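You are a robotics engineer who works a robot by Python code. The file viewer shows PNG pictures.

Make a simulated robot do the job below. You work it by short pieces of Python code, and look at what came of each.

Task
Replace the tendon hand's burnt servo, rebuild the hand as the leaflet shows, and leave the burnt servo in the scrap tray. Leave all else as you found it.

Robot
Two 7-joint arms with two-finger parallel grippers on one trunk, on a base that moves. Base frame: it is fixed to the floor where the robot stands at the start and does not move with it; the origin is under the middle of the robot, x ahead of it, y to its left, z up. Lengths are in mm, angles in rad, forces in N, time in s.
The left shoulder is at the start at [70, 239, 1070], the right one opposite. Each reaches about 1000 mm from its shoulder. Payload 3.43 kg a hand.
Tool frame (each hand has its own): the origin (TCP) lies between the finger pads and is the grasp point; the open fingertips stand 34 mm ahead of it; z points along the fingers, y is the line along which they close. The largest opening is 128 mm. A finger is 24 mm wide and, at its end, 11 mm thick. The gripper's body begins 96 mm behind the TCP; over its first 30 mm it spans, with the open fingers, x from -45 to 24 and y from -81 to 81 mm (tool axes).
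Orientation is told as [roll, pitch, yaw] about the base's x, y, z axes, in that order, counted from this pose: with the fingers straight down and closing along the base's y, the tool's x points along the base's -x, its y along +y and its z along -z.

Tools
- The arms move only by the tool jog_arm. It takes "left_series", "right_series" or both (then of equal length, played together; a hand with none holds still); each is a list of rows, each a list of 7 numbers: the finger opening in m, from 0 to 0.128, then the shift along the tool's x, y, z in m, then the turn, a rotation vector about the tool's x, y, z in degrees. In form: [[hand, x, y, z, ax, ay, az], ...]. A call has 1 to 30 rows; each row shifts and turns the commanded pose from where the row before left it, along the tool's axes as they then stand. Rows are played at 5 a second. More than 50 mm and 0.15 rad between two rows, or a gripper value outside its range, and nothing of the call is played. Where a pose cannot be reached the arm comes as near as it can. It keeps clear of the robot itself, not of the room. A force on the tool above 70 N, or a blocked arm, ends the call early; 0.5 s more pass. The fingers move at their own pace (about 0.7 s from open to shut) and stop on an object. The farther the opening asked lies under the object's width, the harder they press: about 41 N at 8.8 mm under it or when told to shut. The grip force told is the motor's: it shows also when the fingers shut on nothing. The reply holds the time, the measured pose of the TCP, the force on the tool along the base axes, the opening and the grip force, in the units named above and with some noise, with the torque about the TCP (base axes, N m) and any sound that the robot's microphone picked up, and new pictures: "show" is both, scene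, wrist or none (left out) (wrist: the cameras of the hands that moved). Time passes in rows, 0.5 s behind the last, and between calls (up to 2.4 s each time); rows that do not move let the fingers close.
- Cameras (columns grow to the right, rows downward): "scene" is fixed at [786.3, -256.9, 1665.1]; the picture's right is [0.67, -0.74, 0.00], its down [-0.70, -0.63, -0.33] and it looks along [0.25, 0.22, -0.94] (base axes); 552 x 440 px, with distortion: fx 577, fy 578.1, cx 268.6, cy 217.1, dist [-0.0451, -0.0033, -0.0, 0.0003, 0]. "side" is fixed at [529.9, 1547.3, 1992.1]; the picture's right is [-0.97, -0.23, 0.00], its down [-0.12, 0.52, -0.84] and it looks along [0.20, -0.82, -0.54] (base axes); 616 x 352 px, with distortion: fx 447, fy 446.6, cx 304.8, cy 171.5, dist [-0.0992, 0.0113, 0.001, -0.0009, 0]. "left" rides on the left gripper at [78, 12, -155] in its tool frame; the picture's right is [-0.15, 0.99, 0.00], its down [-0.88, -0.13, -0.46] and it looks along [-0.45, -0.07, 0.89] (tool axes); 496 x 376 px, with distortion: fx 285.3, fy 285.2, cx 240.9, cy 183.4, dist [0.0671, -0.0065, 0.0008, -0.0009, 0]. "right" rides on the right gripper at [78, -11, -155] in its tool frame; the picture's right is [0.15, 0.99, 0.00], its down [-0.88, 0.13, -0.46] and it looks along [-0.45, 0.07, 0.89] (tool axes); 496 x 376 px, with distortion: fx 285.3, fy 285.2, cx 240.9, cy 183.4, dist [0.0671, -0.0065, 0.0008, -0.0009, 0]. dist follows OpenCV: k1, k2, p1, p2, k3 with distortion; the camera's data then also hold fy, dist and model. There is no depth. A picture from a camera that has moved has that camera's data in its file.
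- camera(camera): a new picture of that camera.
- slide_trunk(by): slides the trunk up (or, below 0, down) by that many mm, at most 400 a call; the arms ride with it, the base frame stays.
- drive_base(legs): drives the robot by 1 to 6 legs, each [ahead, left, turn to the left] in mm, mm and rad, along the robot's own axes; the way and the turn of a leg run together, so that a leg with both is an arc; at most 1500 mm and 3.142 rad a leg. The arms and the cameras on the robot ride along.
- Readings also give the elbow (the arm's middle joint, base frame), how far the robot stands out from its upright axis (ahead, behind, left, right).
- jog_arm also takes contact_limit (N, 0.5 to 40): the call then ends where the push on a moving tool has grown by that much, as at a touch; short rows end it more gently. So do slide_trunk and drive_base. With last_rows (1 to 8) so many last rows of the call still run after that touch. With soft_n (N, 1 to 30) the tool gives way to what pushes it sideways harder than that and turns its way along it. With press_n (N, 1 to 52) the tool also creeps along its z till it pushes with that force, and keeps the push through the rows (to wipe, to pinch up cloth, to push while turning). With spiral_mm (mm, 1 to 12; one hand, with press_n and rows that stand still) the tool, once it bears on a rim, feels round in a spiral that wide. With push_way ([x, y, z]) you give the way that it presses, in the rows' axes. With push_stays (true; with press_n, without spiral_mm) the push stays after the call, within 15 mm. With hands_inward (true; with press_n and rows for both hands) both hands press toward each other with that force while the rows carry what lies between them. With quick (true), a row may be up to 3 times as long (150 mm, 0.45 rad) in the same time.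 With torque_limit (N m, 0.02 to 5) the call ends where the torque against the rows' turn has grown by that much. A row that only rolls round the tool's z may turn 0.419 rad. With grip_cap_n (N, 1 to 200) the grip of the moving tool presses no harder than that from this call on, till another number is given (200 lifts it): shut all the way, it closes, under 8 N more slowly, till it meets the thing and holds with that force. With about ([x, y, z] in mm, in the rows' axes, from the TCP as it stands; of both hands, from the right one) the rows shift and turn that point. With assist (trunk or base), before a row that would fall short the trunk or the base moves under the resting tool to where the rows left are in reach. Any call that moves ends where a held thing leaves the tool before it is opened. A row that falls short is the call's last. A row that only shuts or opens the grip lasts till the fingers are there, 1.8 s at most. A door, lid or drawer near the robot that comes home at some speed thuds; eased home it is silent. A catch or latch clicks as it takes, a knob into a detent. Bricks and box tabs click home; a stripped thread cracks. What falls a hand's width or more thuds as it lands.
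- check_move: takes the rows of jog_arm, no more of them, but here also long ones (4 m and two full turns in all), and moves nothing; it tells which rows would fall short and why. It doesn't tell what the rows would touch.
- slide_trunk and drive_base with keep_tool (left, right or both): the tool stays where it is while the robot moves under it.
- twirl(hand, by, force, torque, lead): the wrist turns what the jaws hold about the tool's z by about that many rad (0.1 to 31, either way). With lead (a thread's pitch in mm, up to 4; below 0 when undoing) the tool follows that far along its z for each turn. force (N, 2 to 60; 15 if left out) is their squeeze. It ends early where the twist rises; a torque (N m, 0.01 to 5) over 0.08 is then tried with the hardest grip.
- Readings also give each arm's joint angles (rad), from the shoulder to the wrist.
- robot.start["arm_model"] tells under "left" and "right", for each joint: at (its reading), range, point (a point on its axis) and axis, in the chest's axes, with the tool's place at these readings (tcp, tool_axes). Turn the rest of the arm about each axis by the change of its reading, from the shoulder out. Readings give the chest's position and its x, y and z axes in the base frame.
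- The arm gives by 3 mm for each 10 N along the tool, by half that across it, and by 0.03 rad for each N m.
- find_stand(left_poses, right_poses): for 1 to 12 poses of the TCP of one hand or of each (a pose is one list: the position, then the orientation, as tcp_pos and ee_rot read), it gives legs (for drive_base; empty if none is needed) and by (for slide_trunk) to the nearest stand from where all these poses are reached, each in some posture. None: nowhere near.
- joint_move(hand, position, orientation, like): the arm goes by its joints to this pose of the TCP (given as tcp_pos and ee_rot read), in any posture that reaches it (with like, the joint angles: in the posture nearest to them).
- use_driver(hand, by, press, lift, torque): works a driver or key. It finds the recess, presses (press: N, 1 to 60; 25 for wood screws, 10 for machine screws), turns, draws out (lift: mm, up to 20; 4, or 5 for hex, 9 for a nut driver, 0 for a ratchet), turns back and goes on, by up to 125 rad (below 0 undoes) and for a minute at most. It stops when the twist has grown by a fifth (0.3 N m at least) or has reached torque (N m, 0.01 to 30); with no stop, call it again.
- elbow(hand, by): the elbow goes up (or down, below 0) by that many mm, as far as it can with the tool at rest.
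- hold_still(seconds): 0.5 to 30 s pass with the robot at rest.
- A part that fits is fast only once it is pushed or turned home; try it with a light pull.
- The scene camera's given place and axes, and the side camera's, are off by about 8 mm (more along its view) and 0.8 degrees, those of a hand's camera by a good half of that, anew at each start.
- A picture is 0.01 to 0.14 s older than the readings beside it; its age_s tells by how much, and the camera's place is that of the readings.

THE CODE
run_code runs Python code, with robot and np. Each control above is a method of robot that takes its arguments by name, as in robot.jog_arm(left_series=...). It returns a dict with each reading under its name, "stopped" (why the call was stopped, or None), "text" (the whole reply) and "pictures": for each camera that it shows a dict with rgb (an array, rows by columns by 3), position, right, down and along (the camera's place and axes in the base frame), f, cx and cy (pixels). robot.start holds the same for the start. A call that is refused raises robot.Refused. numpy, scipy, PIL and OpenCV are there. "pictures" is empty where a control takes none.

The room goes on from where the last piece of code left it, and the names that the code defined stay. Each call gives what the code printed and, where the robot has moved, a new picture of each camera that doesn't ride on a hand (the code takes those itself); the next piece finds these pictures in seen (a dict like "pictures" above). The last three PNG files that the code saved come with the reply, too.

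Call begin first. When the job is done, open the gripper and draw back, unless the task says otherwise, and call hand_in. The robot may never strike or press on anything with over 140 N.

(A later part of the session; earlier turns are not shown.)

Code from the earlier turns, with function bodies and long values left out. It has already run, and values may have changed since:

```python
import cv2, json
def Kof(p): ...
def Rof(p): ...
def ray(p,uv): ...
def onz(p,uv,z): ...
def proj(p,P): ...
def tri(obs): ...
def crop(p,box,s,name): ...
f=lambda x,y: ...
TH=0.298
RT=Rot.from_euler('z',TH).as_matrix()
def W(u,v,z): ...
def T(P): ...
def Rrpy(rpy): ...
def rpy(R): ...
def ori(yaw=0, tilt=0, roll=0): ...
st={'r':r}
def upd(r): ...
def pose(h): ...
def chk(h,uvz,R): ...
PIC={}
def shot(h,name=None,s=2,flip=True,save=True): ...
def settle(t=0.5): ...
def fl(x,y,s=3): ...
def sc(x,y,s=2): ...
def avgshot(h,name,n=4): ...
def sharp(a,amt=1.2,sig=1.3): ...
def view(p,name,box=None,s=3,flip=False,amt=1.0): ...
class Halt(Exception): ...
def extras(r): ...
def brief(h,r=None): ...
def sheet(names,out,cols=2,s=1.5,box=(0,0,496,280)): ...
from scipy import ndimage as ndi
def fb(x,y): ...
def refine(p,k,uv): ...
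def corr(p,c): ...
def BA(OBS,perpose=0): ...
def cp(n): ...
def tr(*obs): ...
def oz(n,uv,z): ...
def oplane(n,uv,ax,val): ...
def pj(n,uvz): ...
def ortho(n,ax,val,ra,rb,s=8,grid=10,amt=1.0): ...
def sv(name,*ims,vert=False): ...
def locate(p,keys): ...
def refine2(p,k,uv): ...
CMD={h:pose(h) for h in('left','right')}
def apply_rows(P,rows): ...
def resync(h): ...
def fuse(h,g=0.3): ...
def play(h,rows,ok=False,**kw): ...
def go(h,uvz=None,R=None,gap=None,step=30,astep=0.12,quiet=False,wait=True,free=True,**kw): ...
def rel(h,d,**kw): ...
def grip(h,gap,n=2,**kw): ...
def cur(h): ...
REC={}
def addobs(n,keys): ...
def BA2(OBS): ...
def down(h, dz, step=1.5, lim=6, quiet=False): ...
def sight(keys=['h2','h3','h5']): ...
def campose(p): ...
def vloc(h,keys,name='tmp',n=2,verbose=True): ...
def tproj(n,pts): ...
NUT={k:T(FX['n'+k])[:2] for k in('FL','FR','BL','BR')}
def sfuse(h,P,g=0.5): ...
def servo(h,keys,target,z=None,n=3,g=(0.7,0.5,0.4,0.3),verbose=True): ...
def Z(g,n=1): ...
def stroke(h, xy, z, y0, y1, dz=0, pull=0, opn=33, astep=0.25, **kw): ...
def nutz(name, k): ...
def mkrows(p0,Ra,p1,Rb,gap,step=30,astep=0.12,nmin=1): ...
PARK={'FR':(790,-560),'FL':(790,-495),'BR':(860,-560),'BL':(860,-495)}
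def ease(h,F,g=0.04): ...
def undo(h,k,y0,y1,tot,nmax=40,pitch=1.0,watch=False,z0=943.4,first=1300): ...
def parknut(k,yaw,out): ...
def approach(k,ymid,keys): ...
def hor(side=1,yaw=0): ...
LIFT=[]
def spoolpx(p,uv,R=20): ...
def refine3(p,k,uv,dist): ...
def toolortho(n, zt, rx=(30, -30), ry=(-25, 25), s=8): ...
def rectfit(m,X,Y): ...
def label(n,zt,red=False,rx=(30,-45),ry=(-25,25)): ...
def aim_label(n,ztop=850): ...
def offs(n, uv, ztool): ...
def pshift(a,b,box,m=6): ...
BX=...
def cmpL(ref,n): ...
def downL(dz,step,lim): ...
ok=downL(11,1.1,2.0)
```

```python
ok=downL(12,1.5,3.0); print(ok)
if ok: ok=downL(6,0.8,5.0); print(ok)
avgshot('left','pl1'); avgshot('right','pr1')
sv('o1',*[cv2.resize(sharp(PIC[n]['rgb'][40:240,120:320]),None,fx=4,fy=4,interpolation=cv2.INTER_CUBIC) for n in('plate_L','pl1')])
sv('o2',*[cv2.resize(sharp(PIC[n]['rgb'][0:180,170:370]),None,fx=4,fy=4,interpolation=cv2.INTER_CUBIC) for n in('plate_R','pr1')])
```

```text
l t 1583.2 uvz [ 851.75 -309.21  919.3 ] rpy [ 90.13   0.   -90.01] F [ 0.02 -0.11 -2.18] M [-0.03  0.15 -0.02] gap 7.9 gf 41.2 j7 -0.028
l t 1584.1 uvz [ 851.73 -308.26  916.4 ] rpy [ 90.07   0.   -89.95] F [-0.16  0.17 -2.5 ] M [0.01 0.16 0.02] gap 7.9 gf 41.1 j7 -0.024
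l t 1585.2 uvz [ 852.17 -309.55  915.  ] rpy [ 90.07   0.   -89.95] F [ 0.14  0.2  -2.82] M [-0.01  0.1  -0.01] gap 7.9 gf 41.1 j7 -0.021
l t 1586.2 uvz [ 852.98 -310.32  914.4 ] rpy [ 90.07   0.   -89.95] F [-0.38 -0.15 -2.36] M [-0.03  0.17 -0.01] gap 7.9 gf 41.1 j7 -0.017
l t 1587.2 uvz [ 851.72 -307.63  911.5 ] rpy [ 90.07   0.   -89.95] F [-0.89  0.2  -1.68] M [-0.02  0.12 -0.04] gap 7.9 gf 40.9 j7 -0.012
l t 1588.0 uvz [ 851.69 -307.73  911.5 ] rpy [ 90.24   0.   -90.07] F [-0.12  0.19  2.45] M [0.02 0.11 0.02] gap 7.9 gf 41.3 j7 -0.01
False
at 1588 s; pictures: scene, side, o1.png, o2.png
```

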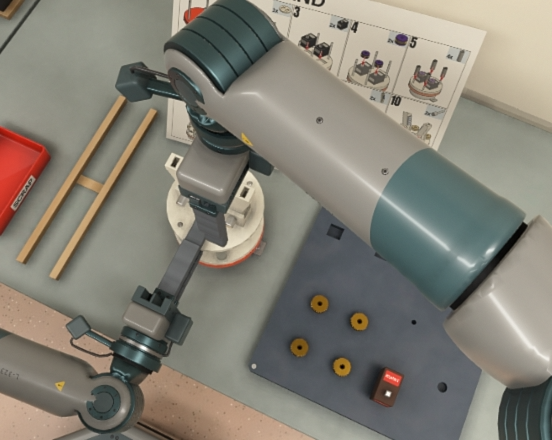

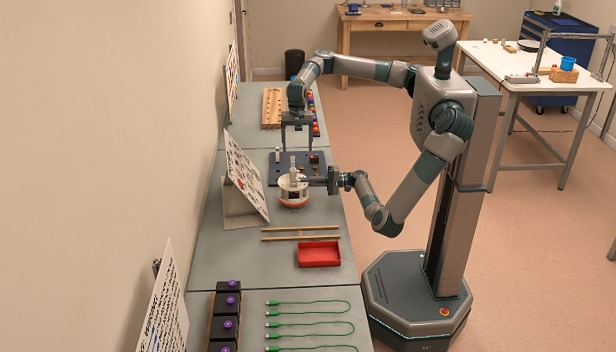

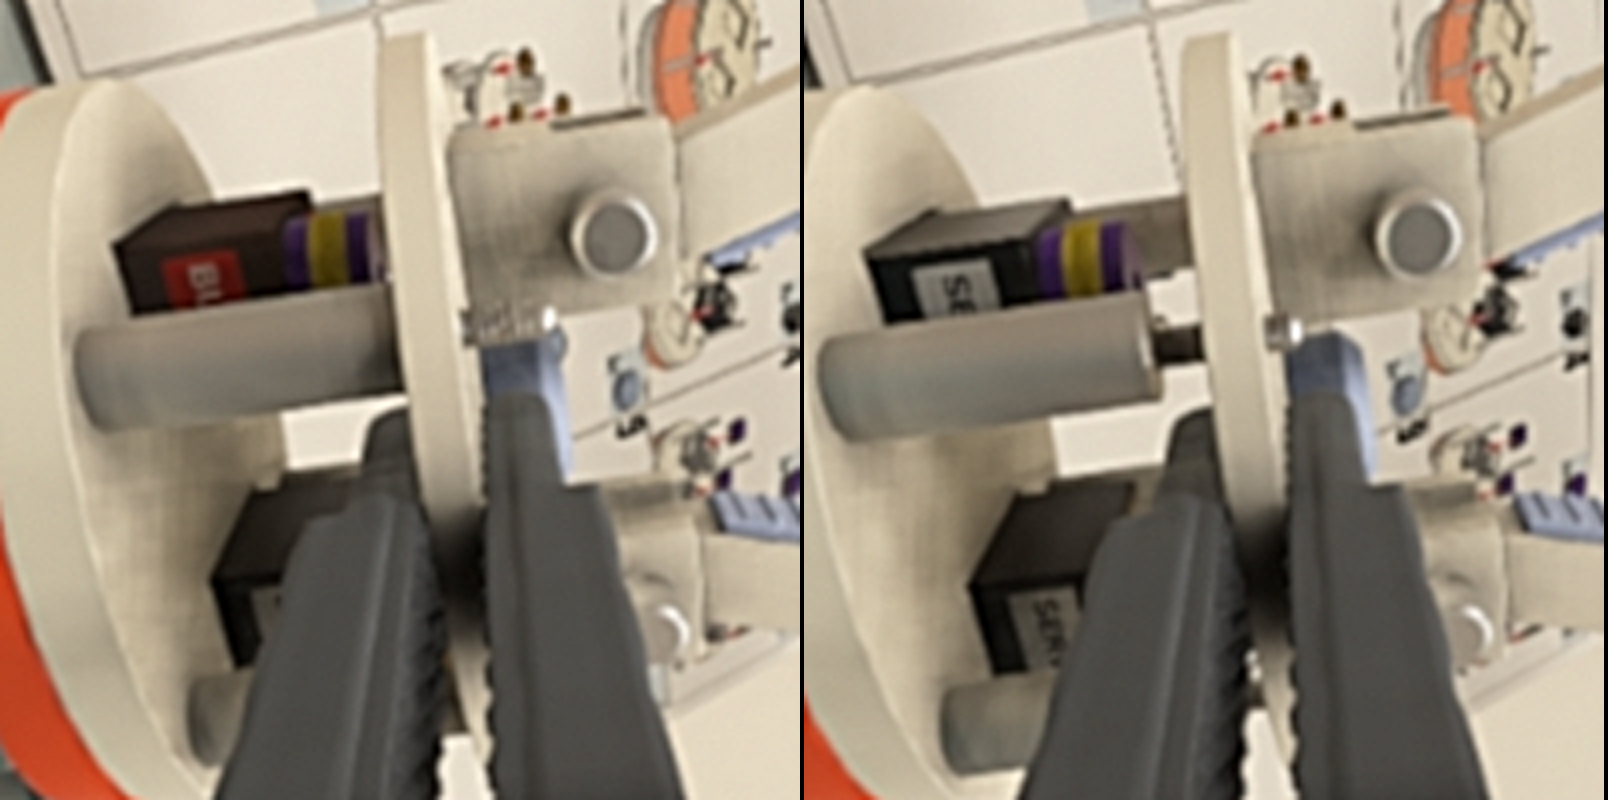

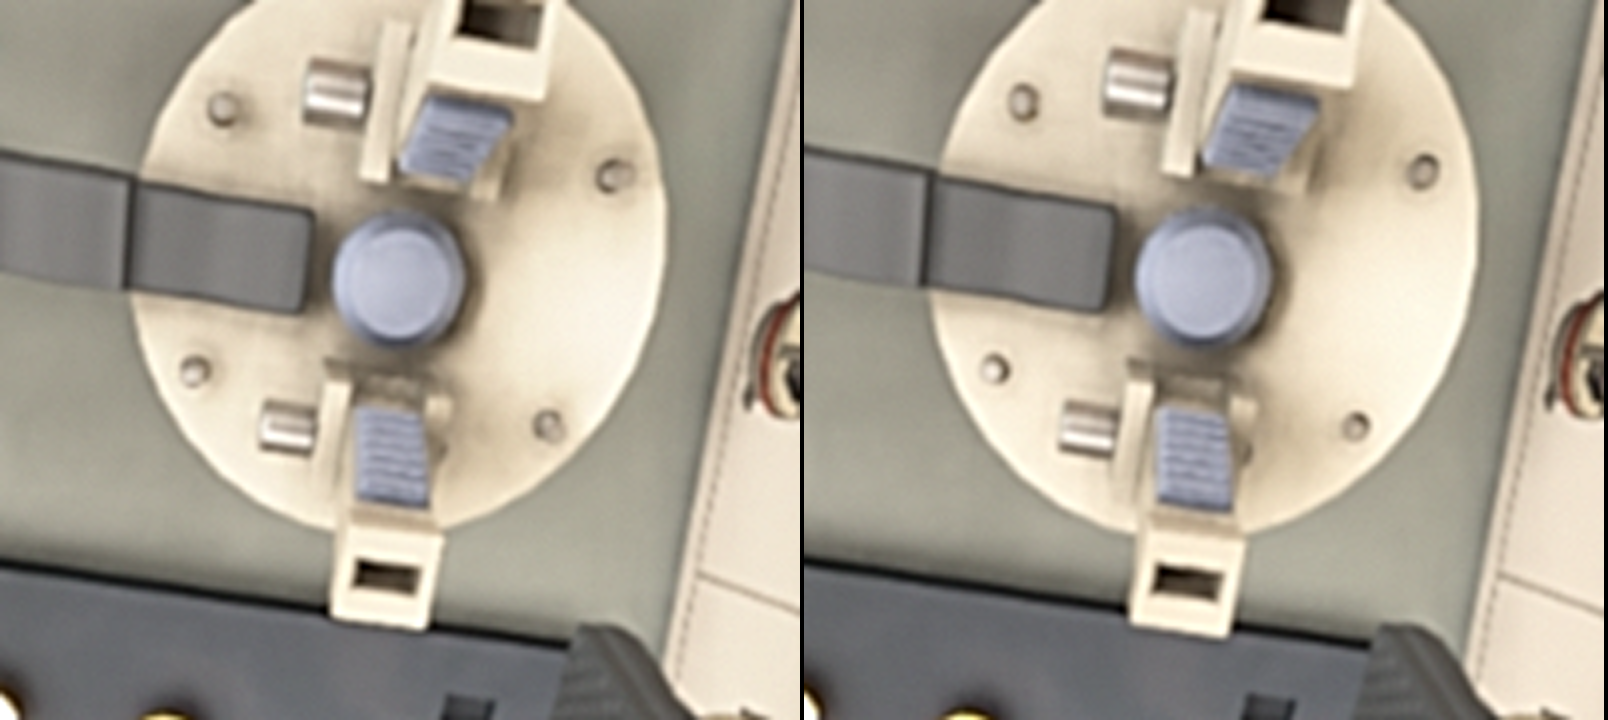

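```python
rel('left',(0,0,1.8))
rel('left',(-0.4,-0.4,0))
ok=downL(6,1.0,3.0); print(ok)
```

```text
l t 1588.8 uvz [ 851.69 -307.73  911.5 ] rpy [ 90.13   0.06 -90.01] F [ 1.05 -0.39  0.79] M [-0.04  0.16  0.02] gap 7.9 gf 40.8 j7 -0.012
l t 1590.0 uvz [ 852.19 -310.18  912.  ] rpy [ 90.13   0.   -89.9 ] F [ 0.01  0.76 -2.3 ] M [0.04 0.13 0.02] gap 7.9 gf 40.9 j7 -0.016
l t 1591.2 uvz [ 852.26 -309.26  910.7 ] rpy [ 90.13   0.   -89.9 ] F [-0.22  2.4  -1.73] M [-0.02  0.11  0.01] gap 7.9 gf 41.0 j7 -0.012
l t 1592.0 uvz [ 852.1  -309.11  910.5 ] rpy [ 90.01   0.   -90.07] F [-0.18  1.79 -2.12] M [0.01 0.16 0.02] gap 7.9 gf 40.9 j7 -0.01
l t 1592.9 uvz [ 851.39 -309.73  910.5 ] rpy [ 90.01   0.   -90.07] F [-0.2 -0.  -2.3] M [ 0.02  0.15 -0.02] gap 7.9 gf 41.0 j7 -0.009
l t 1593.9 uvz [ 852.44 -308.69  908.5 ] rpy [ 90.13   0.   -89.95] F [-0.14  0.48 -2.26] M [ 0.    0.1  -0.02] gap 7.9 gf 41.6 j7 -0.005
l t 1594.7 uvz [ 851.37 -309.09  907.1 ] rpy [ 90.13   0.   -89.95] F [-0.01  0.1  -2.46] M [-0.02  0.16  0.02] gap 7.9 gf 41.1 j7 -0.003
l t 1595.6 uvz [ 851.5  -307.98  907.6 ] rpy [ 90.13   0.   -89.95] F [-0.27 -0.26 -2.64] M [0.02 0.15 0.02] gap 7.9 gf 41.1 j7 -0.002
True
at 1596 s; pictures: scene, side
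```

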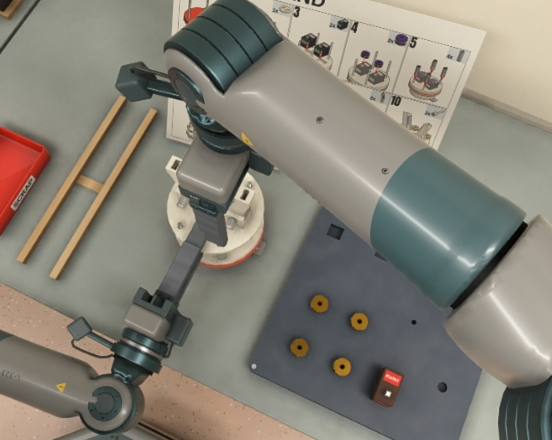

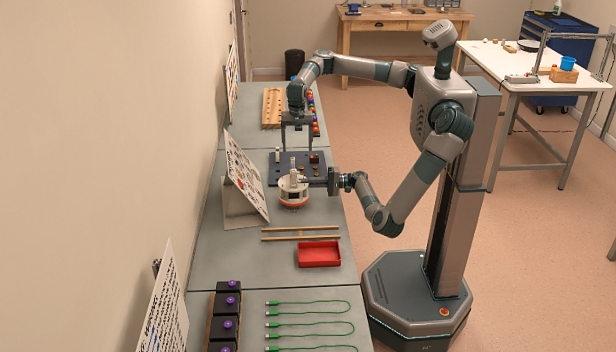

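```python
ok=downL(6,0.8,5.0); print(ok)
avgshot('left','pl1'); avgshot('right','pr1'); cmpL('plate_L','pl1')
sv('o1',*[cv2.resize(sharp(PIC[n]['rgb'][40:240,120:320]),None,fx=4,fy=4,interpolation=cv2.INTER_CUBIC) for n in('plate_L','pl1')])
```

```text
l t 1596.4 uvz [ 852.18 -308.5   906.1 ] rpy [ 90.13   0.   -89.95] F [ 0.23  0.43 -2.53] M [-0.04  0.12  0.03] gap 7.9 gf 40.8 j7 0.0
l t 1597.5 uvz [ 852.69 -308.56  905.8 ] rpy [ 90.13   0.   -89.95] F [ 0.06 -0.13 -2.66] M [ 0.    0.18 -0.01] gap 7.9 gf 40.2 j7 0.003
l t 1598.4 uvz [ 851.83 -308.29  903.3 ] rpy [ 90.13   0.   -89.95] F [ 0.24 -0.03 -2.48] M [-0.01  0.14  0.02] gap 7.9 gf 41.1 j7 0.005
l t 1599.3 uvz [ 851.64 -308.23  903.3 ] rpy [ 90.24   0.   -89.9 ] F [ 0.5  -0.05 -0.29] M [0.01 0.12 0.01] gap 7.9 gf 40.8 j7 0.007
l t 1600.3 uvz [ 851.77 -308.48  903.3 ] rpy [ 90.24   0.06 -89.95] F [-0.31  1.18  3.04] M [-0.01  0.09 -0.01] gap 7.9 gf 41.3 j7 0.007
False
   FLsp [-0.9  -0.16  0.99]
   svR [ 0.01 -0.26  1.  ]
   FRsp [ 0.23 -0.38  1.  ]
   BLsp [ 0.16 -0.01  0.92]
   leaf [-0.62 -0.03  0.99]
   plate [-0.08  0.06  0.99]
at 1600 s; pictures: scene, side, o1.png
```

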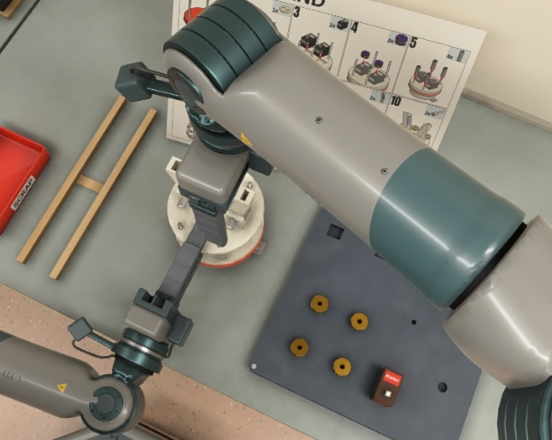

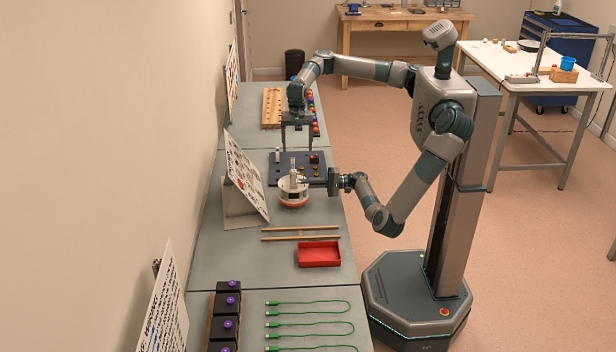

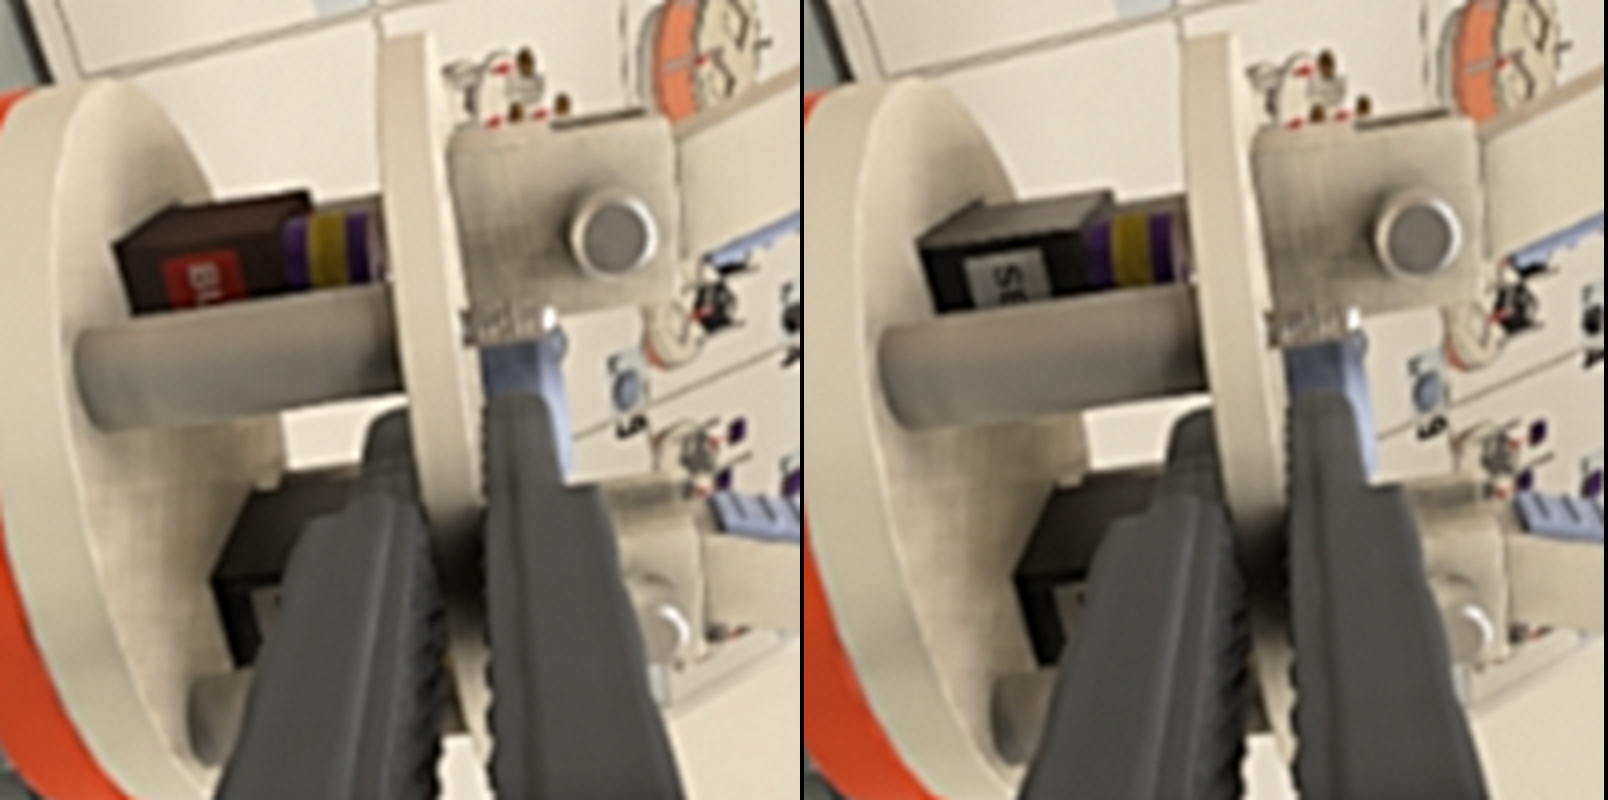

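```python
rel('left',(0,0,0.8))
grip('left',14); grip('left',24)
go('left',(790,-308.6,904),step=8,contact_limit=3)
go('left',(760,-308.6,930))
go('left',(740,-300,940),ori(0,56),astep=0.1)
go('left',(760,-305,925),gap=128)
avgshot('left','e2'); sv('o1',ortho('e1',0,860,(-235,-385),(950,840),5),ortho('e2',0,860,(-235,-385),(950,840),5))
go('right',(908,-385,1060),ori(-90,0)); avgshot('right','d3')
go('right',(900,-309,1060),ori(0,0)); avgshot('right','d4')
sv('o2',ortho('d3',2,920.8,(-260,-360),(975,840),6),ortho('d4',2,920.8,(-260,-360),(975,840),6))
```

```text
l t 1601.1 uvz [ 851.87 -308.83  903.4 ] rpy [ 90.24   0.06 -89.95] F [-0.01  1.    1.9 ] M [0.03 0.15 0.03] gap 7.9 gf 40.8 j7 0.005
l t 1602.5 uvz [ 852.06 -310.25  902.5 ] rpy [ 89.95   0.06 -89.95] F [0.07 0.1  0.02] M [-0.02  0.02 -0.01] gap 13.7 gf 0.1 j7 0.003
l t 1603.8 uvz [ 852.45 -307.96  904.6 ] rpy [ 89.95   0.17 -89.95] F [-0.02 -0.04  0.48] M [-0.    0.02 -0.01] gap 23.5 gf 0.1 j7 0.003
l t 1607.4 uvz [ 790.06 -307.42  905.2 ] rpy [ 89.95   0.17 -89.95] F [ 0.69  0.12 -0.13] M [0.   0.01 0.02] gap 23.5 gf 0.1 j7 -0.047
l t 1609.2 uvz [ 760.34 -309.17  931.5 ] rpy [ 89.95   0.17 -89.95] F [-0.04  0.04  0.2 ] M [ 0.02 -0.01  0.  ] gap 23.5 gf 0.1 j7 -0.141
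l t 1613.7 uvz [ 739.59 -300.08  938.5 ] rpy [ -0.29 -56.04   0.23] F [-0.09  0.13 -0.08] M [ 0.   -0.03  0.03] gap 23.5 gf 0.0 j7 0.744
l t 1615.2 uvz [ 758.   -305.21  926.3 ] rpy [ -0.17 -55.86   0.11] F [-0.35  0.03  0.29] M [-0.02  0.03 -0.01] gap 127.8 gf 0.0 j7 0.764
r t 1616.8 uvz [ 910.14 -384.78 1060.4 ] rpy [  0.23   0.4  -90.18] F [-0.2  -0.31 -0.14] M [-0.04 -0.04 -0.02] gap 99.4 gf 0.0 j7 -0.408
r t 1620.6 uvz [ 899.47 -308.49 1060.4 ] rpy [-0.11  0.   -0.17] F [-0.15  0.15 -0.29] M [0.03 0.01 0.01] gap 99.4 gf 0.0 j7 -1.885
at 1621 s; pictures: scene, side, o1.png, o2.png
```

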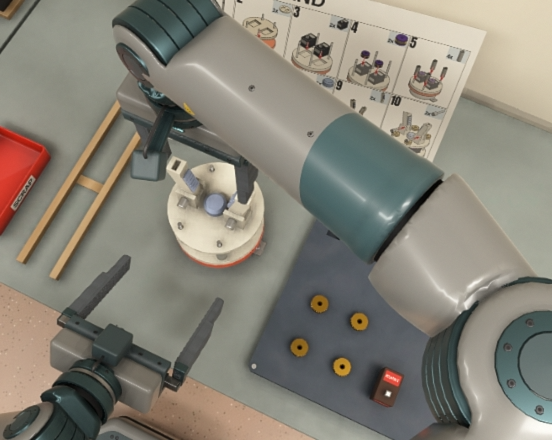

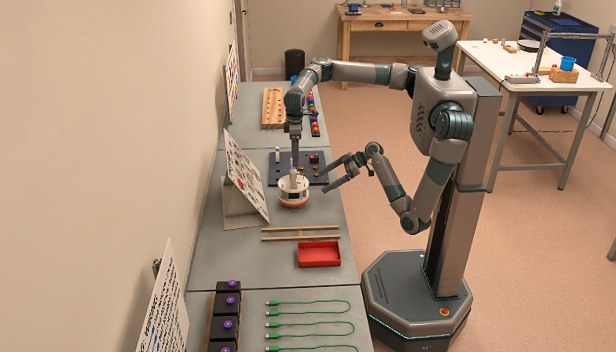

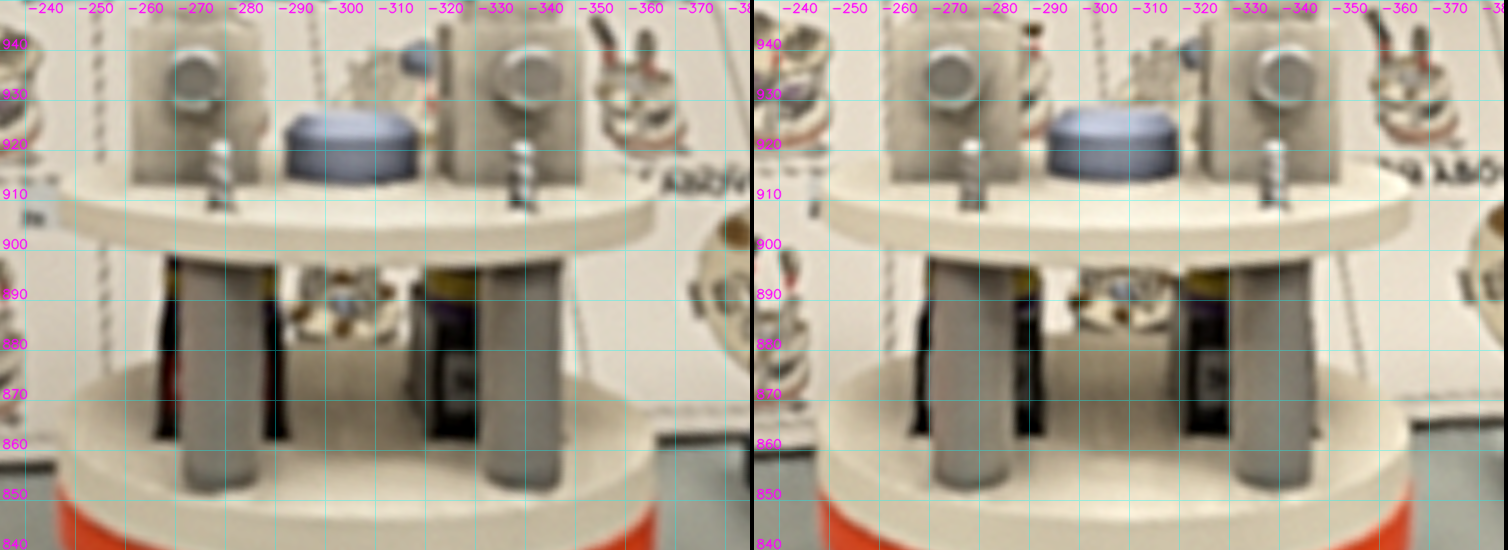

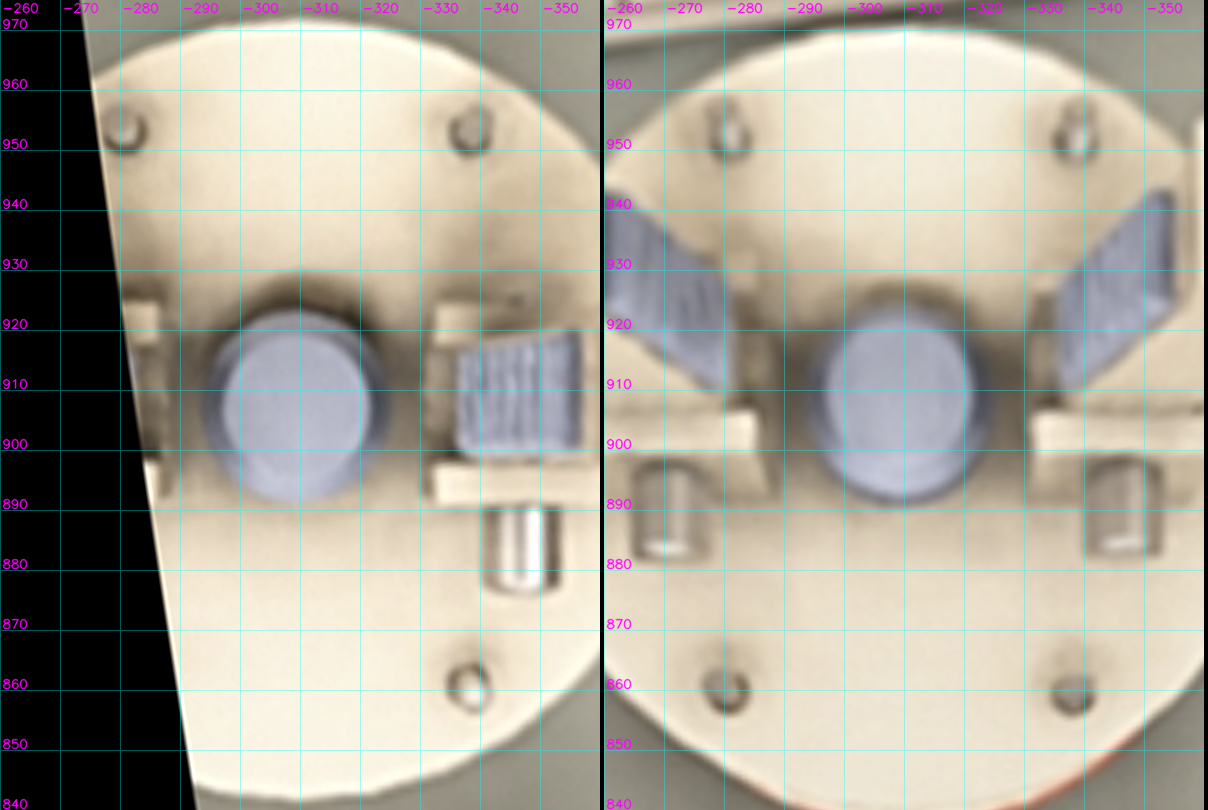

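```python
def nutpx(p,uv,R=24):
    a=p['rgb'].astype(np.float32); s=4
    pa=cv2.warpAffine(a,np.array([[1/s,0,uv[0]-R],[0,1/s,uv[1]-R]]),(2*R*s+1,2*R*s+1),flags=cv2.INTER_CUBIC|cv2.WARP_INVERSE_MAP,borderMode=cv2.BORDER_REPLICATE)
    g=pa[...,0]-pa[...,2]; th=0.55*np.percentile(g,85); m=g>th; lab,n=ndi.label(m); l=np.bincount(lab[m]).argmax(); m=lab==l
    f=ndi.binary_fill_holes(m); hole=f&~m; lab,n=ndi.label(hole)
    hole=lab==np.bincount(lab[hole]).argmax(); y,x=ndi.center_of_mass(hole)
    return (uv[0]-R+x/s,uv[1]-R+y/s)
def picknut(k):
    h='right'; stroke.pull=0
    go(h,(*cur(h)[:2],1065),gap=36,quiet=True)
    go(h,(*PARK[k],1065),ori(0),quiet=True)
    go(h,(*PARK[k],875),quiet=True)
    for z in(875,851.3):
        go(h,(*cur(h)[:2],z),step=6,contact_limit=4,free=False,quiet=True)
        for i in range(4 if z<860 else 1):
            p=avgshot(h,'t2',2); zt=z-828.6
            uv=nutpx(p,tuple(tproj('t2',[(0,0,zt)])[0])); d=offs('t2',uv,zt); print('  ',np.round(uv,1),d,T(campose(p)[0]))
            if abs(d[0])<0.35 and abs(d[1])<0.8: break
            rel(h,(0.7*d[0],0.7*d[1],0),quiet=True)
    grip(h,29); grip(h,0,n=3,grip_cap_n=16)
    rel(h,(0,0,8),step=3,free=True)
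    p=avgshot(h,'held'); uv=nutpx(p,(238,167)); d=offs('held',uv,22.7); dt=pose(h)[1].T@(RT@d); print('held',np.round(uv,1),'tool offset',dt)
    return dt*[1,1,0]
def avgcmd(h,n=4):
    # re-land a few times and average both kinds of pose reading into the tracked command
    E=[]
    for i in range(n):
        rel(h,(0,0,1.5*(-1)**i),quiet=True); p=avgshot(h,'tmp',1)
        E.append(0.4*pose(h)[0]+0.6*campose(p)[0]-CMD[h][0])
    e=np.mean(E,0); CMD[h]=(CMD[h][0]+e,CMD[h][1]); print('   cmd offset',T(e),T(np.std(E,0)))
def overstud(k,yaw,dt):
    h='right'
    go(h,(*cur(h)[:2],1065),quiet=True)
    xy=NUT[k]-T(ori(yaw)@dt)[:2]
    go(h,(*xy,1065),ori(yaw),quiet=True)
    go(h,(*xy,1000),step=15,quiet=True,contact_limit=4)
    go(h,(*xy,963),step=8,quiet=True,contact_limit=3)
    avgcmd(h); go(h,(*xy,961),free=False)
    return xy
dt=picknut('FR'); xy=overstud('FR',11,dt)
avgshot('right','t2'); avgshot('left','t1')
sv('o1',ortho('t1',0,860,(-300,-380),(960,895),8),cv2.resize(sharp(PIC['t2']['rgb'][110:240,170:310]),None,fx=4,fy=4,interpolation=cv2.INTER_CUBIC))
```

```text
[239.2 155.7] [ 1.56  1.24 -0.  ] [ 789.   -562.12  875.77]
   [234.3 166.9] [ 0.43 -2.12 -0.  ] [ 791.39 -558.83  851.32]
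   [238.  167.3] [ 0.36  0.35 -0.  ] [ 790.73 -560.48  851.14]
   [238.  167.2] [ 0.33  0.36 -0.  ] [ 790.83 -560.53  851.15]
r t 1635.3 uvz [ 791.72 -559.83  849.9 ] rpy [0.11 0.17 0.  ] F [0.41 0.05 0.05] M [ 0.01 -0.    0.02] gap 28.6 gf 0.1 j7 -2.002
r t 1636.8 uvz [ 791.47 -559.96  850.2 ] rpy [ 0.17  0.29 -0.06] F [-0.45  0.24  0.01] M [-0.03  0.02  0.04] gap 24.2 gf 13.4 j7 -2.002
r t 1638.3 uvz [ 791.06 -559.94  859.4 ] rpy [ 0.17  0.29 -0.06] F [ 0.32 -0.19 -0.19] M [-0.02  0.02 -0.02] gap 24.2 gf 13.7 j7 -2.0
held [237.9 166.6] tool offset [0.09 0.19 0.  ]
   cmd offset [-0.56  0.06 -0.56] [0.55 0.25 0.26]
r t 1654.6 uvz [ 859.45 -338.98  961.  ] rpy [ 0.06 -0.4  11.  ] F [ 0.19  0.16 -0.43] M [-0.01  0.02 -0.02] gap 24.2 gf 13.6 j7 -1.99
at 1655 s; pictures: scene, side, o1.png
```

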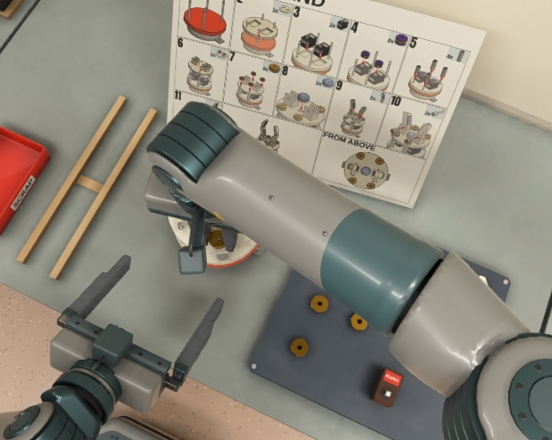

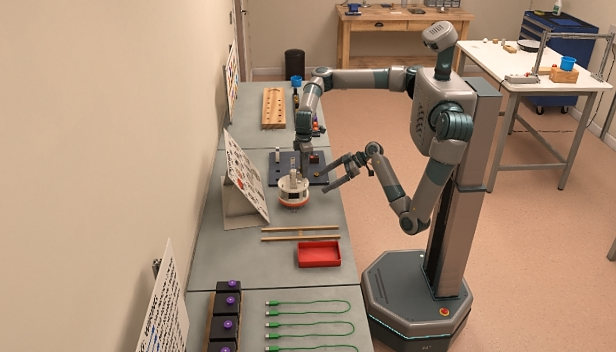

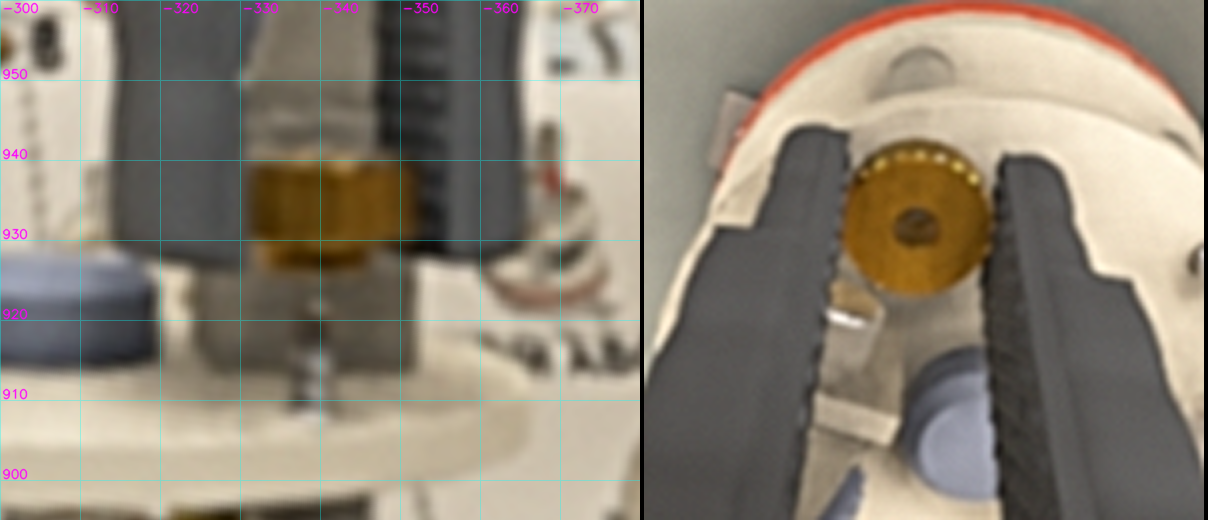

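```python
ok=down('right',18,step=1.2,lim=2.2); print(ok)
avgshot('right','t2'); avgshot('left','t1'); print(nutz('t1','FR'))
sv('o1',ortho('t1',0,860,(-300,-380),(960,895),8),cv2.resize(sharp(PIC['t2']['rgb'][110:240,170:310]),None,fx=4,fy=4,interpolation=cv2.INTER_CUBIC))
```

```text
r t 1655.7 uvz [ 860.05 -338.75  960.2 ] rpy [-0.06 -0.4  11.  ] F [ 0.11  0.07 -0.29] M [0.02 0.04 0.  ] gap 24.2 gf 13.8 j7 -1.991
r t 1656.7 uvz [ 860.46 -337.41  957.9 ] rpy [-0.06 -0.4  11.  ] F [-0.16  0.19 -0.55] M [ 0.01 -0.01  0.  ] gap 24.2 gf 14.6 j7 -1.991
r t 1657.9 uvz [ 860.83 -339.93  958.4 ] rpy [-0.06 -0.4  11.  ] F [ 0.1  -0.26 -0.34] M [ 0.02  0.02 -0.01] gap 24.2 gf 13.9 j7 -1.99
r t 1658.7 uvz [ 860.83 -339.93  958.5 ] rpy [-0.06 -0.4  11.  ] F [-0.47 -0.03 -0.55] M [ 0.05  0.02 -0.01] gap 24.2 gf 13.8 j7 -1.99
r t 1659.8 uvz [ 859.96 -339.03  954.6 ] rpy [-0.06 -0.4  11.  ] F [ 0.2   0.24 -0.14] M [0.03 0.   0.01] gap 24.2 gf 13.7 j7 -1.99
r t 1660.8 uvz [ 859.45 -338.98  954.4 ] rpy [-0.06 -0.4  11.  ] F [ 0.29  0.23 -0.14] M [ 0.04 -0.   -0.01] gap 24.2 gf 13.5 j7 -1.988
r t 1661.8 uvz [ 860.28 -337.98  953.5 ] rpy [-0.06 -0.4  11.06] F [ 0.02 -0.06 -0.46] M [ 0.01 -0.    0.02] gap 24.2 gf 13.8 j7 -1.99
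r t 1662.7 uvz [ 860.43 -338.86  951.7 ] rpy [-0.06 -0.4  11.06] F [ 0.27  0.04 -0.41] M [ 0.02 -0.01  0.  ] gap 24.2 gf 13.9 j7 -1.99
r t 1663.6 uvz [ 861.02 -338.63  951.  ] rpy [-0.06 -0.4  11.06] F [ 0.19  0.1  -0.19] M [-0.   -0.04 -0.02] gap 24.2 gf 13.9 j7 -1.988
r t 1664.8 uvz [ 859.36 -337.91  949.5 ] rpy [-0.06 -0.46 11.12] F [-0.14  0.09  0.03] M [-0.    0.03 -0.01] gap 24.2 gf 13.7 j7 -1.99
r t 1665.8 uvz [ 859.6  -339.87  949.  ] rpy [-0.06 -0.46 11.12] F [ 0.36  0.34 -0.3 ] M [0.03 0.   0.  ] gap 24.2 gf 14.0 j7 -1.99
r t 1666.7 uvz [ 859.8 -339.2  947.2] rpy [-0.06 -0.46 11.23] F [ 0.81  0.24 -0.67] M [0.   0.   0.01] gap 24.3 gf 13.2 j7 -1.99
r t 1667.4 uvz [ 859.83 -339.1   947.2 ] rpy [-0.06 -0.46 11.12] F [1.11 0.09 2.44] M [ 0.04 -0.02 -0.02] gap 24.3 gf 13.1 j7 -1.99
False
(np.float64(926.2), np.float64(913.7))
at 1667 s; pictures: scene, side, o1.png
```

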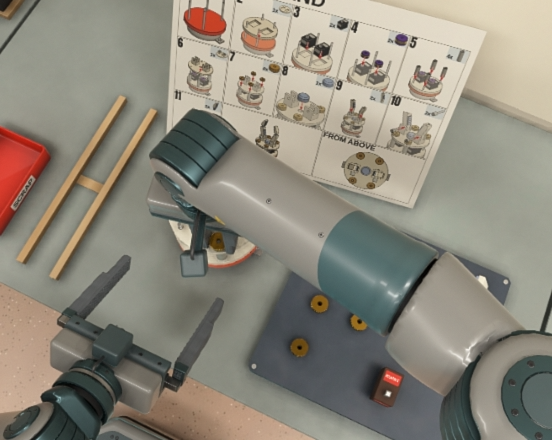

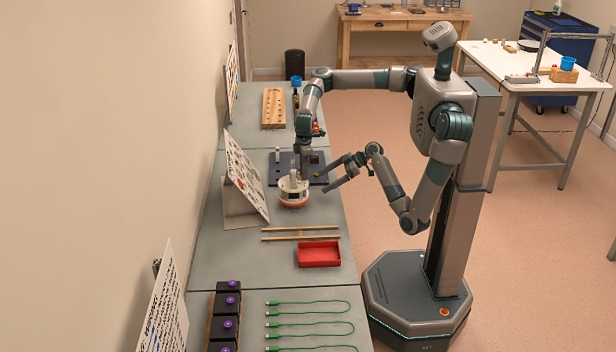

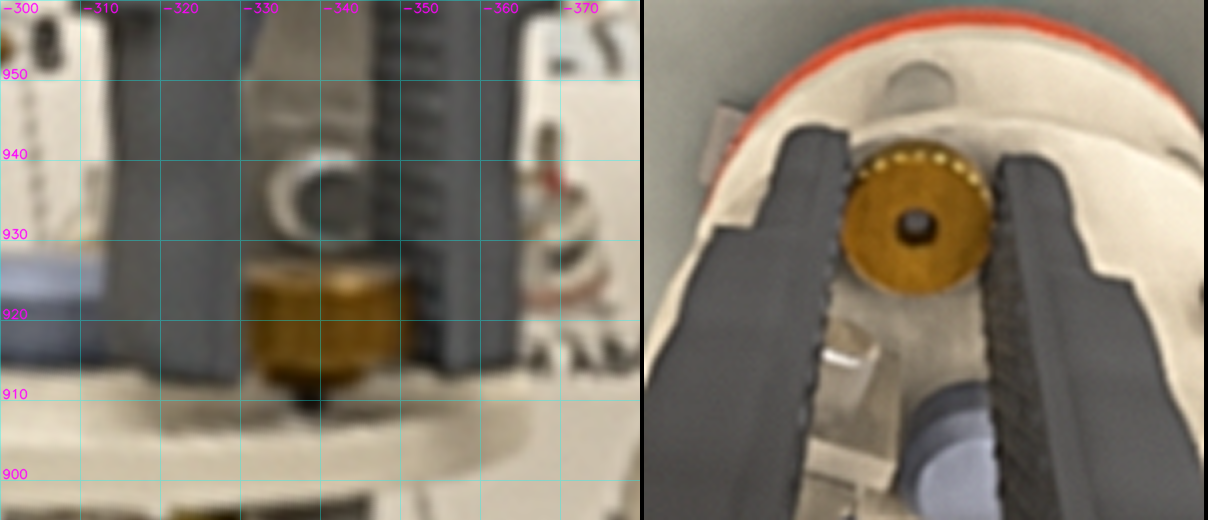

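```python
z=cur('right')[2]; print(cur('right'))
go('right',(*NUT['FR'],z-0.5),ori(-37),astep=0.08,free=False,torque_limit=0.1,ok=True)
rel('right',(0,0,1.5)); rel('right',(0,0,1.5)); rel('right',(0,0,1.0))
avgshot('left','t1'); print(nutz('t1','FR'))
```

```text
[ 859.98 -338.83  945.41]
r t 1670.6 uvz [ 859.84 -339.42  947.  ] rpy [ -0.11  -0.29 -36.84] F [ 1.1  -0.79  4.94] M [-0.01 -0.02 -0.02] gap 24.3 gf 13.9 j7 -1.161
r t 1671.5 uvz [ 859.84 -339.42  947.  ] rpy [ -0.11  -0.17 -36.84] F [1.38 0.38 1.01] M [-0.05 -0.02 -0.01] gap 24.3 gf 13.5 j7 -1.161
r t 1672.5 uvz [ 859.84 -339.42  947.  ] rpy [ -0.11  -0.29 -36.84] F [ 2.67 -1.29 -4.37] M [ 0.03 -0.07 -0.02] gap 24.3 gf 14.0 j7 -1.157
r t 1673.4 uvz [ 859.84 -339.42  947.  ] rpy [ -0.11  -0.17 -36.96] F [ 1.04 -0.17 -7.98] M [ 0.03 -0.03 -0.03] gap 24.3 gf 13.8 j7 -1.157
(np.float64(925.5), np.float64(913.8))
at 1673 s; pictures: scene, side
```

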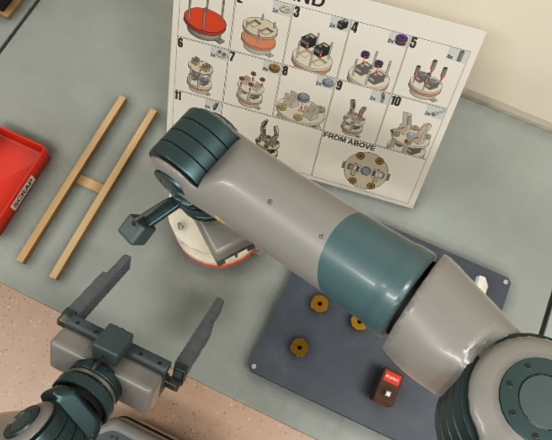

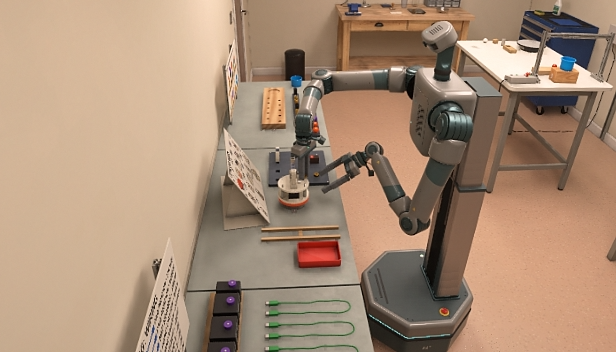

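```python
rel('right',(0,0,-2.4)); stroke.pull=0
def runin(k,y0,y1,tot,upto=1300,watch=False,z0=947.3):
    h='right'; i=0
    while tot+abs(y1-y0)<=upto:
        z=z0-tot/360
        r,M,F0,F=stroke(h,NUT[k],z,y0,y1,dz=-abs(y1-y0)/360,pull=0,ok=True,torque_limit=0.12)
        yaw=np.degrees(r[h+'_ee_rot'][2]-TH); tot+=abs(yaw-y0) if r['stopped'] else abs(y1-y0); ease(h,F0)
        s=''
        if i%4==0 or r['stopped']:
            if watch: avgshot('left','t0',2); s=np.array(nutz('t0',k))
            print(round(tot),'M',M,'F0',F0,'gap',r[h+'_finger_gap'],'gf',r[h+'_finger_force'],'z',r[h+'_tcp_pos'][2],s)
        i+=1
        if r['stopped'] or r[h+'_finger_gap']<20 or np.hypot(*F[:2])>8 or abs(M)>0.15: brief(h); print('break at',tot); break
    return tot
IN={}
IN['FR']=runin('FR',11,-37,48,watch=True)
```

```text
r t 1674.3 uvz [ 859.84 -339.42  947.  ] rpy [ -0.11  -0.17 -36.84] F [ 0.47  0.02 -4.41] M [ 0.01 -0.03  0.02] gap 24.3 gf 14.1 j7 -1.159
96 M 0.0 F0 [-1.21 -2.24 -0.3 ] gap 24.1 gf 15.7 z 947.8 [925.3 913.9]
288 M -0.01 F0 [ 1.4  -0.22  0.  ] gap 24.1 gf 15.9 z 947.6 [924.8 912.9]
480 M -0.01 F0 [0.75 1.76 0.4 ] gap 24.3 gf 13.0 z 947.1 [924.5 912.5]
672 M -0.01 F0 [ 0.7  -0.11 -0.1 ] gap 23.5 gf 15.7 z 947.2 [923.7 912.2]
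864 M 0.0 F0 [ 1.13  0.28 -0.1 ] gap 24.3 gf 13.6 z 947.3 [923.1 911.7]
1056 M -0.01 F0 [-2.84 -1.74  0.2 ] gap 23.7 gf 15.3 z 944.6 [922.4 911.3]
1248 M 0.06 F0 [0.08 0.6  0.5 ] gap 23.8 gf 15.6 z 944.7 [921.8 910.9]
at 1815 s; pictures: scene, side
```

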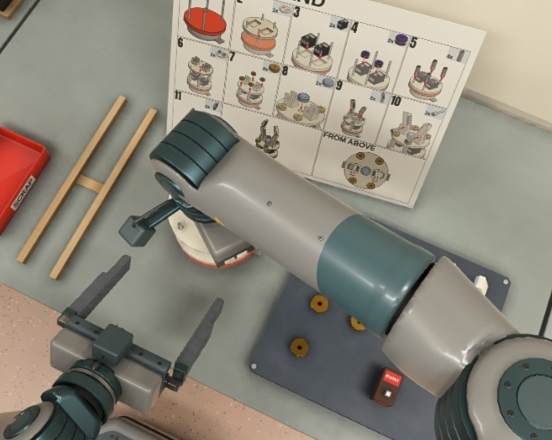

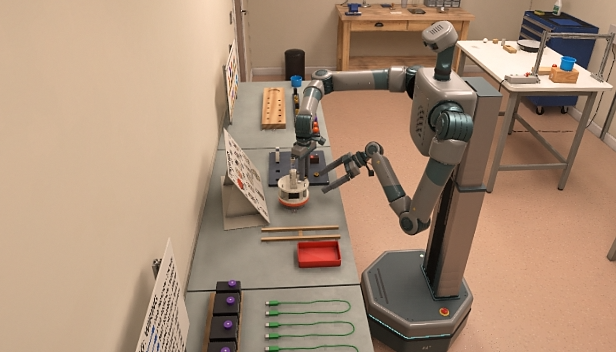

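```python
def torq(h,n=3): return float(np.mean([settle()[h+'_wrist_torque'][2] for i in range(n)]))
def regrip(h,xy,z,y0,opn=33):
    p,R=CMD[h]; o=opn/1000
    play(h,Z(o,1)+mkrows(p,R,W(*xy,z),ori(y0),o,astep=0.14)+Z(o,2)+Z(0,2))
def snug(k,y0,y1,tot,goal=0.12,maxtot=1600,verbose=True):
    h='right'; log=[]
    while tot<maxtot:
        z=max(947.3-tot/360,943.3); regrip(h,NUT[k],z,y0); y=y0; M=0
        while y>y1+0.01:
            d=min(y-y1,6 if M<0.05 else (2 if M<0.08 else 1)); y-=d; tot+=d
            r=play(h,mkrows(*CMD[h],CMD[h][0],ori(y),0,astep=0.04)); M=torq(h,2 if M<0.05 else 4)
            log.append((round(tot),round(M,3)))
            if M>=goal:
                print(log); brief(h); return tot,y
        ease(h,T(st['r'][h+'_mean force']))
        if verbose: print(log); log=[]
    print(log); brief(h); return tot,y
IN['FR'],y=snug('FR',11,-37,IN['FR'],goal=0.10)
avgshot('left','t0'); print(nutz('t0','FR'))
```

```text
[(1302, 0.03), (1308, 0.03), (1314, 0.035), (1320, 0.02), (1326, 0.01), (1332, 0.025), (1338, 0.005), (1344, -0.005)]
[(1350, 0.035), (1356, 0.02), (1362, 0.01), (1368, 0.035), (1374, 0.03), (1380, 0.05), (1382, 0.033), (1388, 0.03), (1392, 0.04)]
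[(1398, 0.065), (1400, 0.058), (1402, 0.037), (1408, 0.04), (1414, 0.055), (1416, 0.028), (1422, 0.055), (1424, 0.04), (1430, 0.01), (1436, 0.035), (1440, 0.06)]
[(1446, 0.04), (1452, 0.035), (1458, 0.07), (1460, 0.027), (1466, 0.07), (1468, 0.077), (1470, 0.07), (1472, 0.057), (1474, 0.038), (1480, 0.06), (1482, 0.055), (1484, 0.05), (1486, 0.048), (1488, 0.05)]
[(1494, 0.06), (1496, 0.058), (1498, 0.033), (1504, 0.015), (1510, 0.08), (1511, 0.06), (1513, 0.06), (1515, 0.055), (1517, 0.045), (1523, 0.05), (1525, 0.052), (1527, 0.06), (1529, 0.007), (1535, 0.05), (1536, 0.052)]
[(1542, 0.07), (1544, 0.028), (1550, 0.035), (1556, 0.045), (1562, 0.09), (1563, 0.075), (1565, 0.075), (1567, 0.06), (1569, 0.07), (1571, 0.07), (1573, 0.072), (1575, 0.07), (1577, 0.058), (1579, 0.068), (1581, 0.06), (1583, 0.062), (1584, 0.06)]
[(1590, 0.075), (1592, 0.06), (1594, 0.068), (1596, 0.075), (1598, 0.068), (1600, 0.073), (1602, 0.068), (1604, 0.058), (1606, 0.055), (1608, 0.06), (1610, 0.068), (1612, 0.04), (1618, 0.01), (1624, 0.06), (1626, 0.068), (1628, 0.075), (1630, 0.073), (1632, 0.065)]
[]
r t 2057.3 uvz [ 861.85 -340.03  943.4 ] rpy [  0.11   0.06 -36.78] F [ 0.49 -0.05 -0.33] M [ 0.03 -0.06  0.06] gap 23.5 gf 15.7 j7 -1.164
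(np.float64(921.3), np.float64(910.2))
at 2057 s; pictures: scene, side
```

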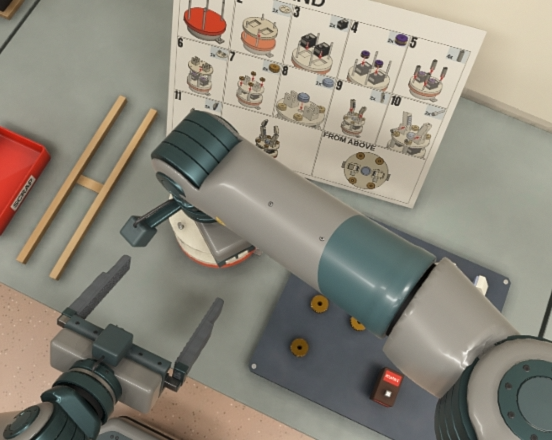

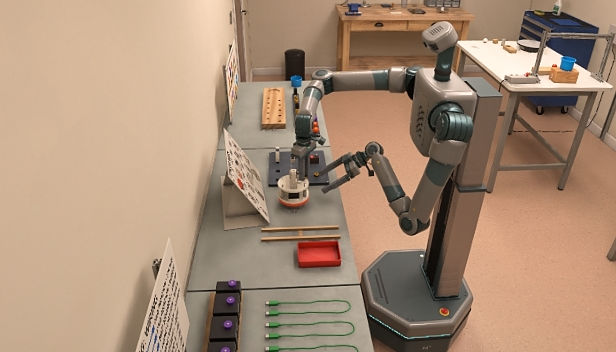

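```python
play('right',Z(0.033,1),grip_cap_n=30)
regrip('right',NUT['FR'],943.3,11); brief('right')
avgshot('right','m0')
y=11; log=[]
for i in range(24):
    y-=1; play('right',mkrows(*CMD['right'],CMD['right'][0],ori(y),0,astep=0.04)); M=torq('right',4); log.append((y,round(M,3),round(np.degrees(st['r']['right_ee_rot'][2]-TH),1)))
    if M>0.11: break
print(log); brief('right'); avgshot('right','m1')
sv('o1',*[toolortho(n,22.5,(16,-16),(-16,16),16)[0] for n in('m0','m1')])
```

```text
r t 2061.0 uvz [ 862.36 -338.72  944.6 ] rpy [-0.06  0.06 10.94] F [0.57 0.39 0.06] M [-0.02 -0.03  0.01] gap 24.2 gf 24.2 j7 -1.997
[(10, 0.073, np.float64(10.2)), (9, 0.072, np.float64(9.1)), (8, 0.053, np.float64(8.4)), (7, 0.082, np.float64(7.2)), (6, 0.075, np.float64(6.2)), (5, 0.062, np.float64(5.4)), (4, 0.072, np.float64(4.0)), (3, 0.053, np.float64(3.1)), (2, 0.058, np.float64(2.2)), (1, 0.058, np.float64(1.1)), (0, 0.052, np.float64(0.2)), (-1, 0.047, np.float64(-0.6)), (-2, 0.035, np.float64(-2.2)), (-3, 0.01, np.float64(-3.1)), (-4, 0.055, np.float64(-4.1)), (-5, 0.028, np.float64(-5.2)), (-6, 0.073, np.float64(-5.9)), (-7, 0.073, np.float64(-6.8)), (-8, 0.08, np.float64(-7.7)), (-9, 0.075, np.float64(-9.1)), (-10, 0.09, np.float64(-10.0)), (-11, 0.085, np.float64(-10.9)), (-12, 0.085, np.float64(-11.7)), (-13, 0.08, np.float64(-12.9))]
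r t 2123.2 uvz [ 859.57 -338.6   944.7 ] rpy [  0.06   0.17 -12.95] F [-2.04 -1.66  0.42] M [-0.01 -0.02  0.04] gap 23.4 gf 22.2 j7 -1.581
at 2123 s; pictures: scene, side, o1.png
```

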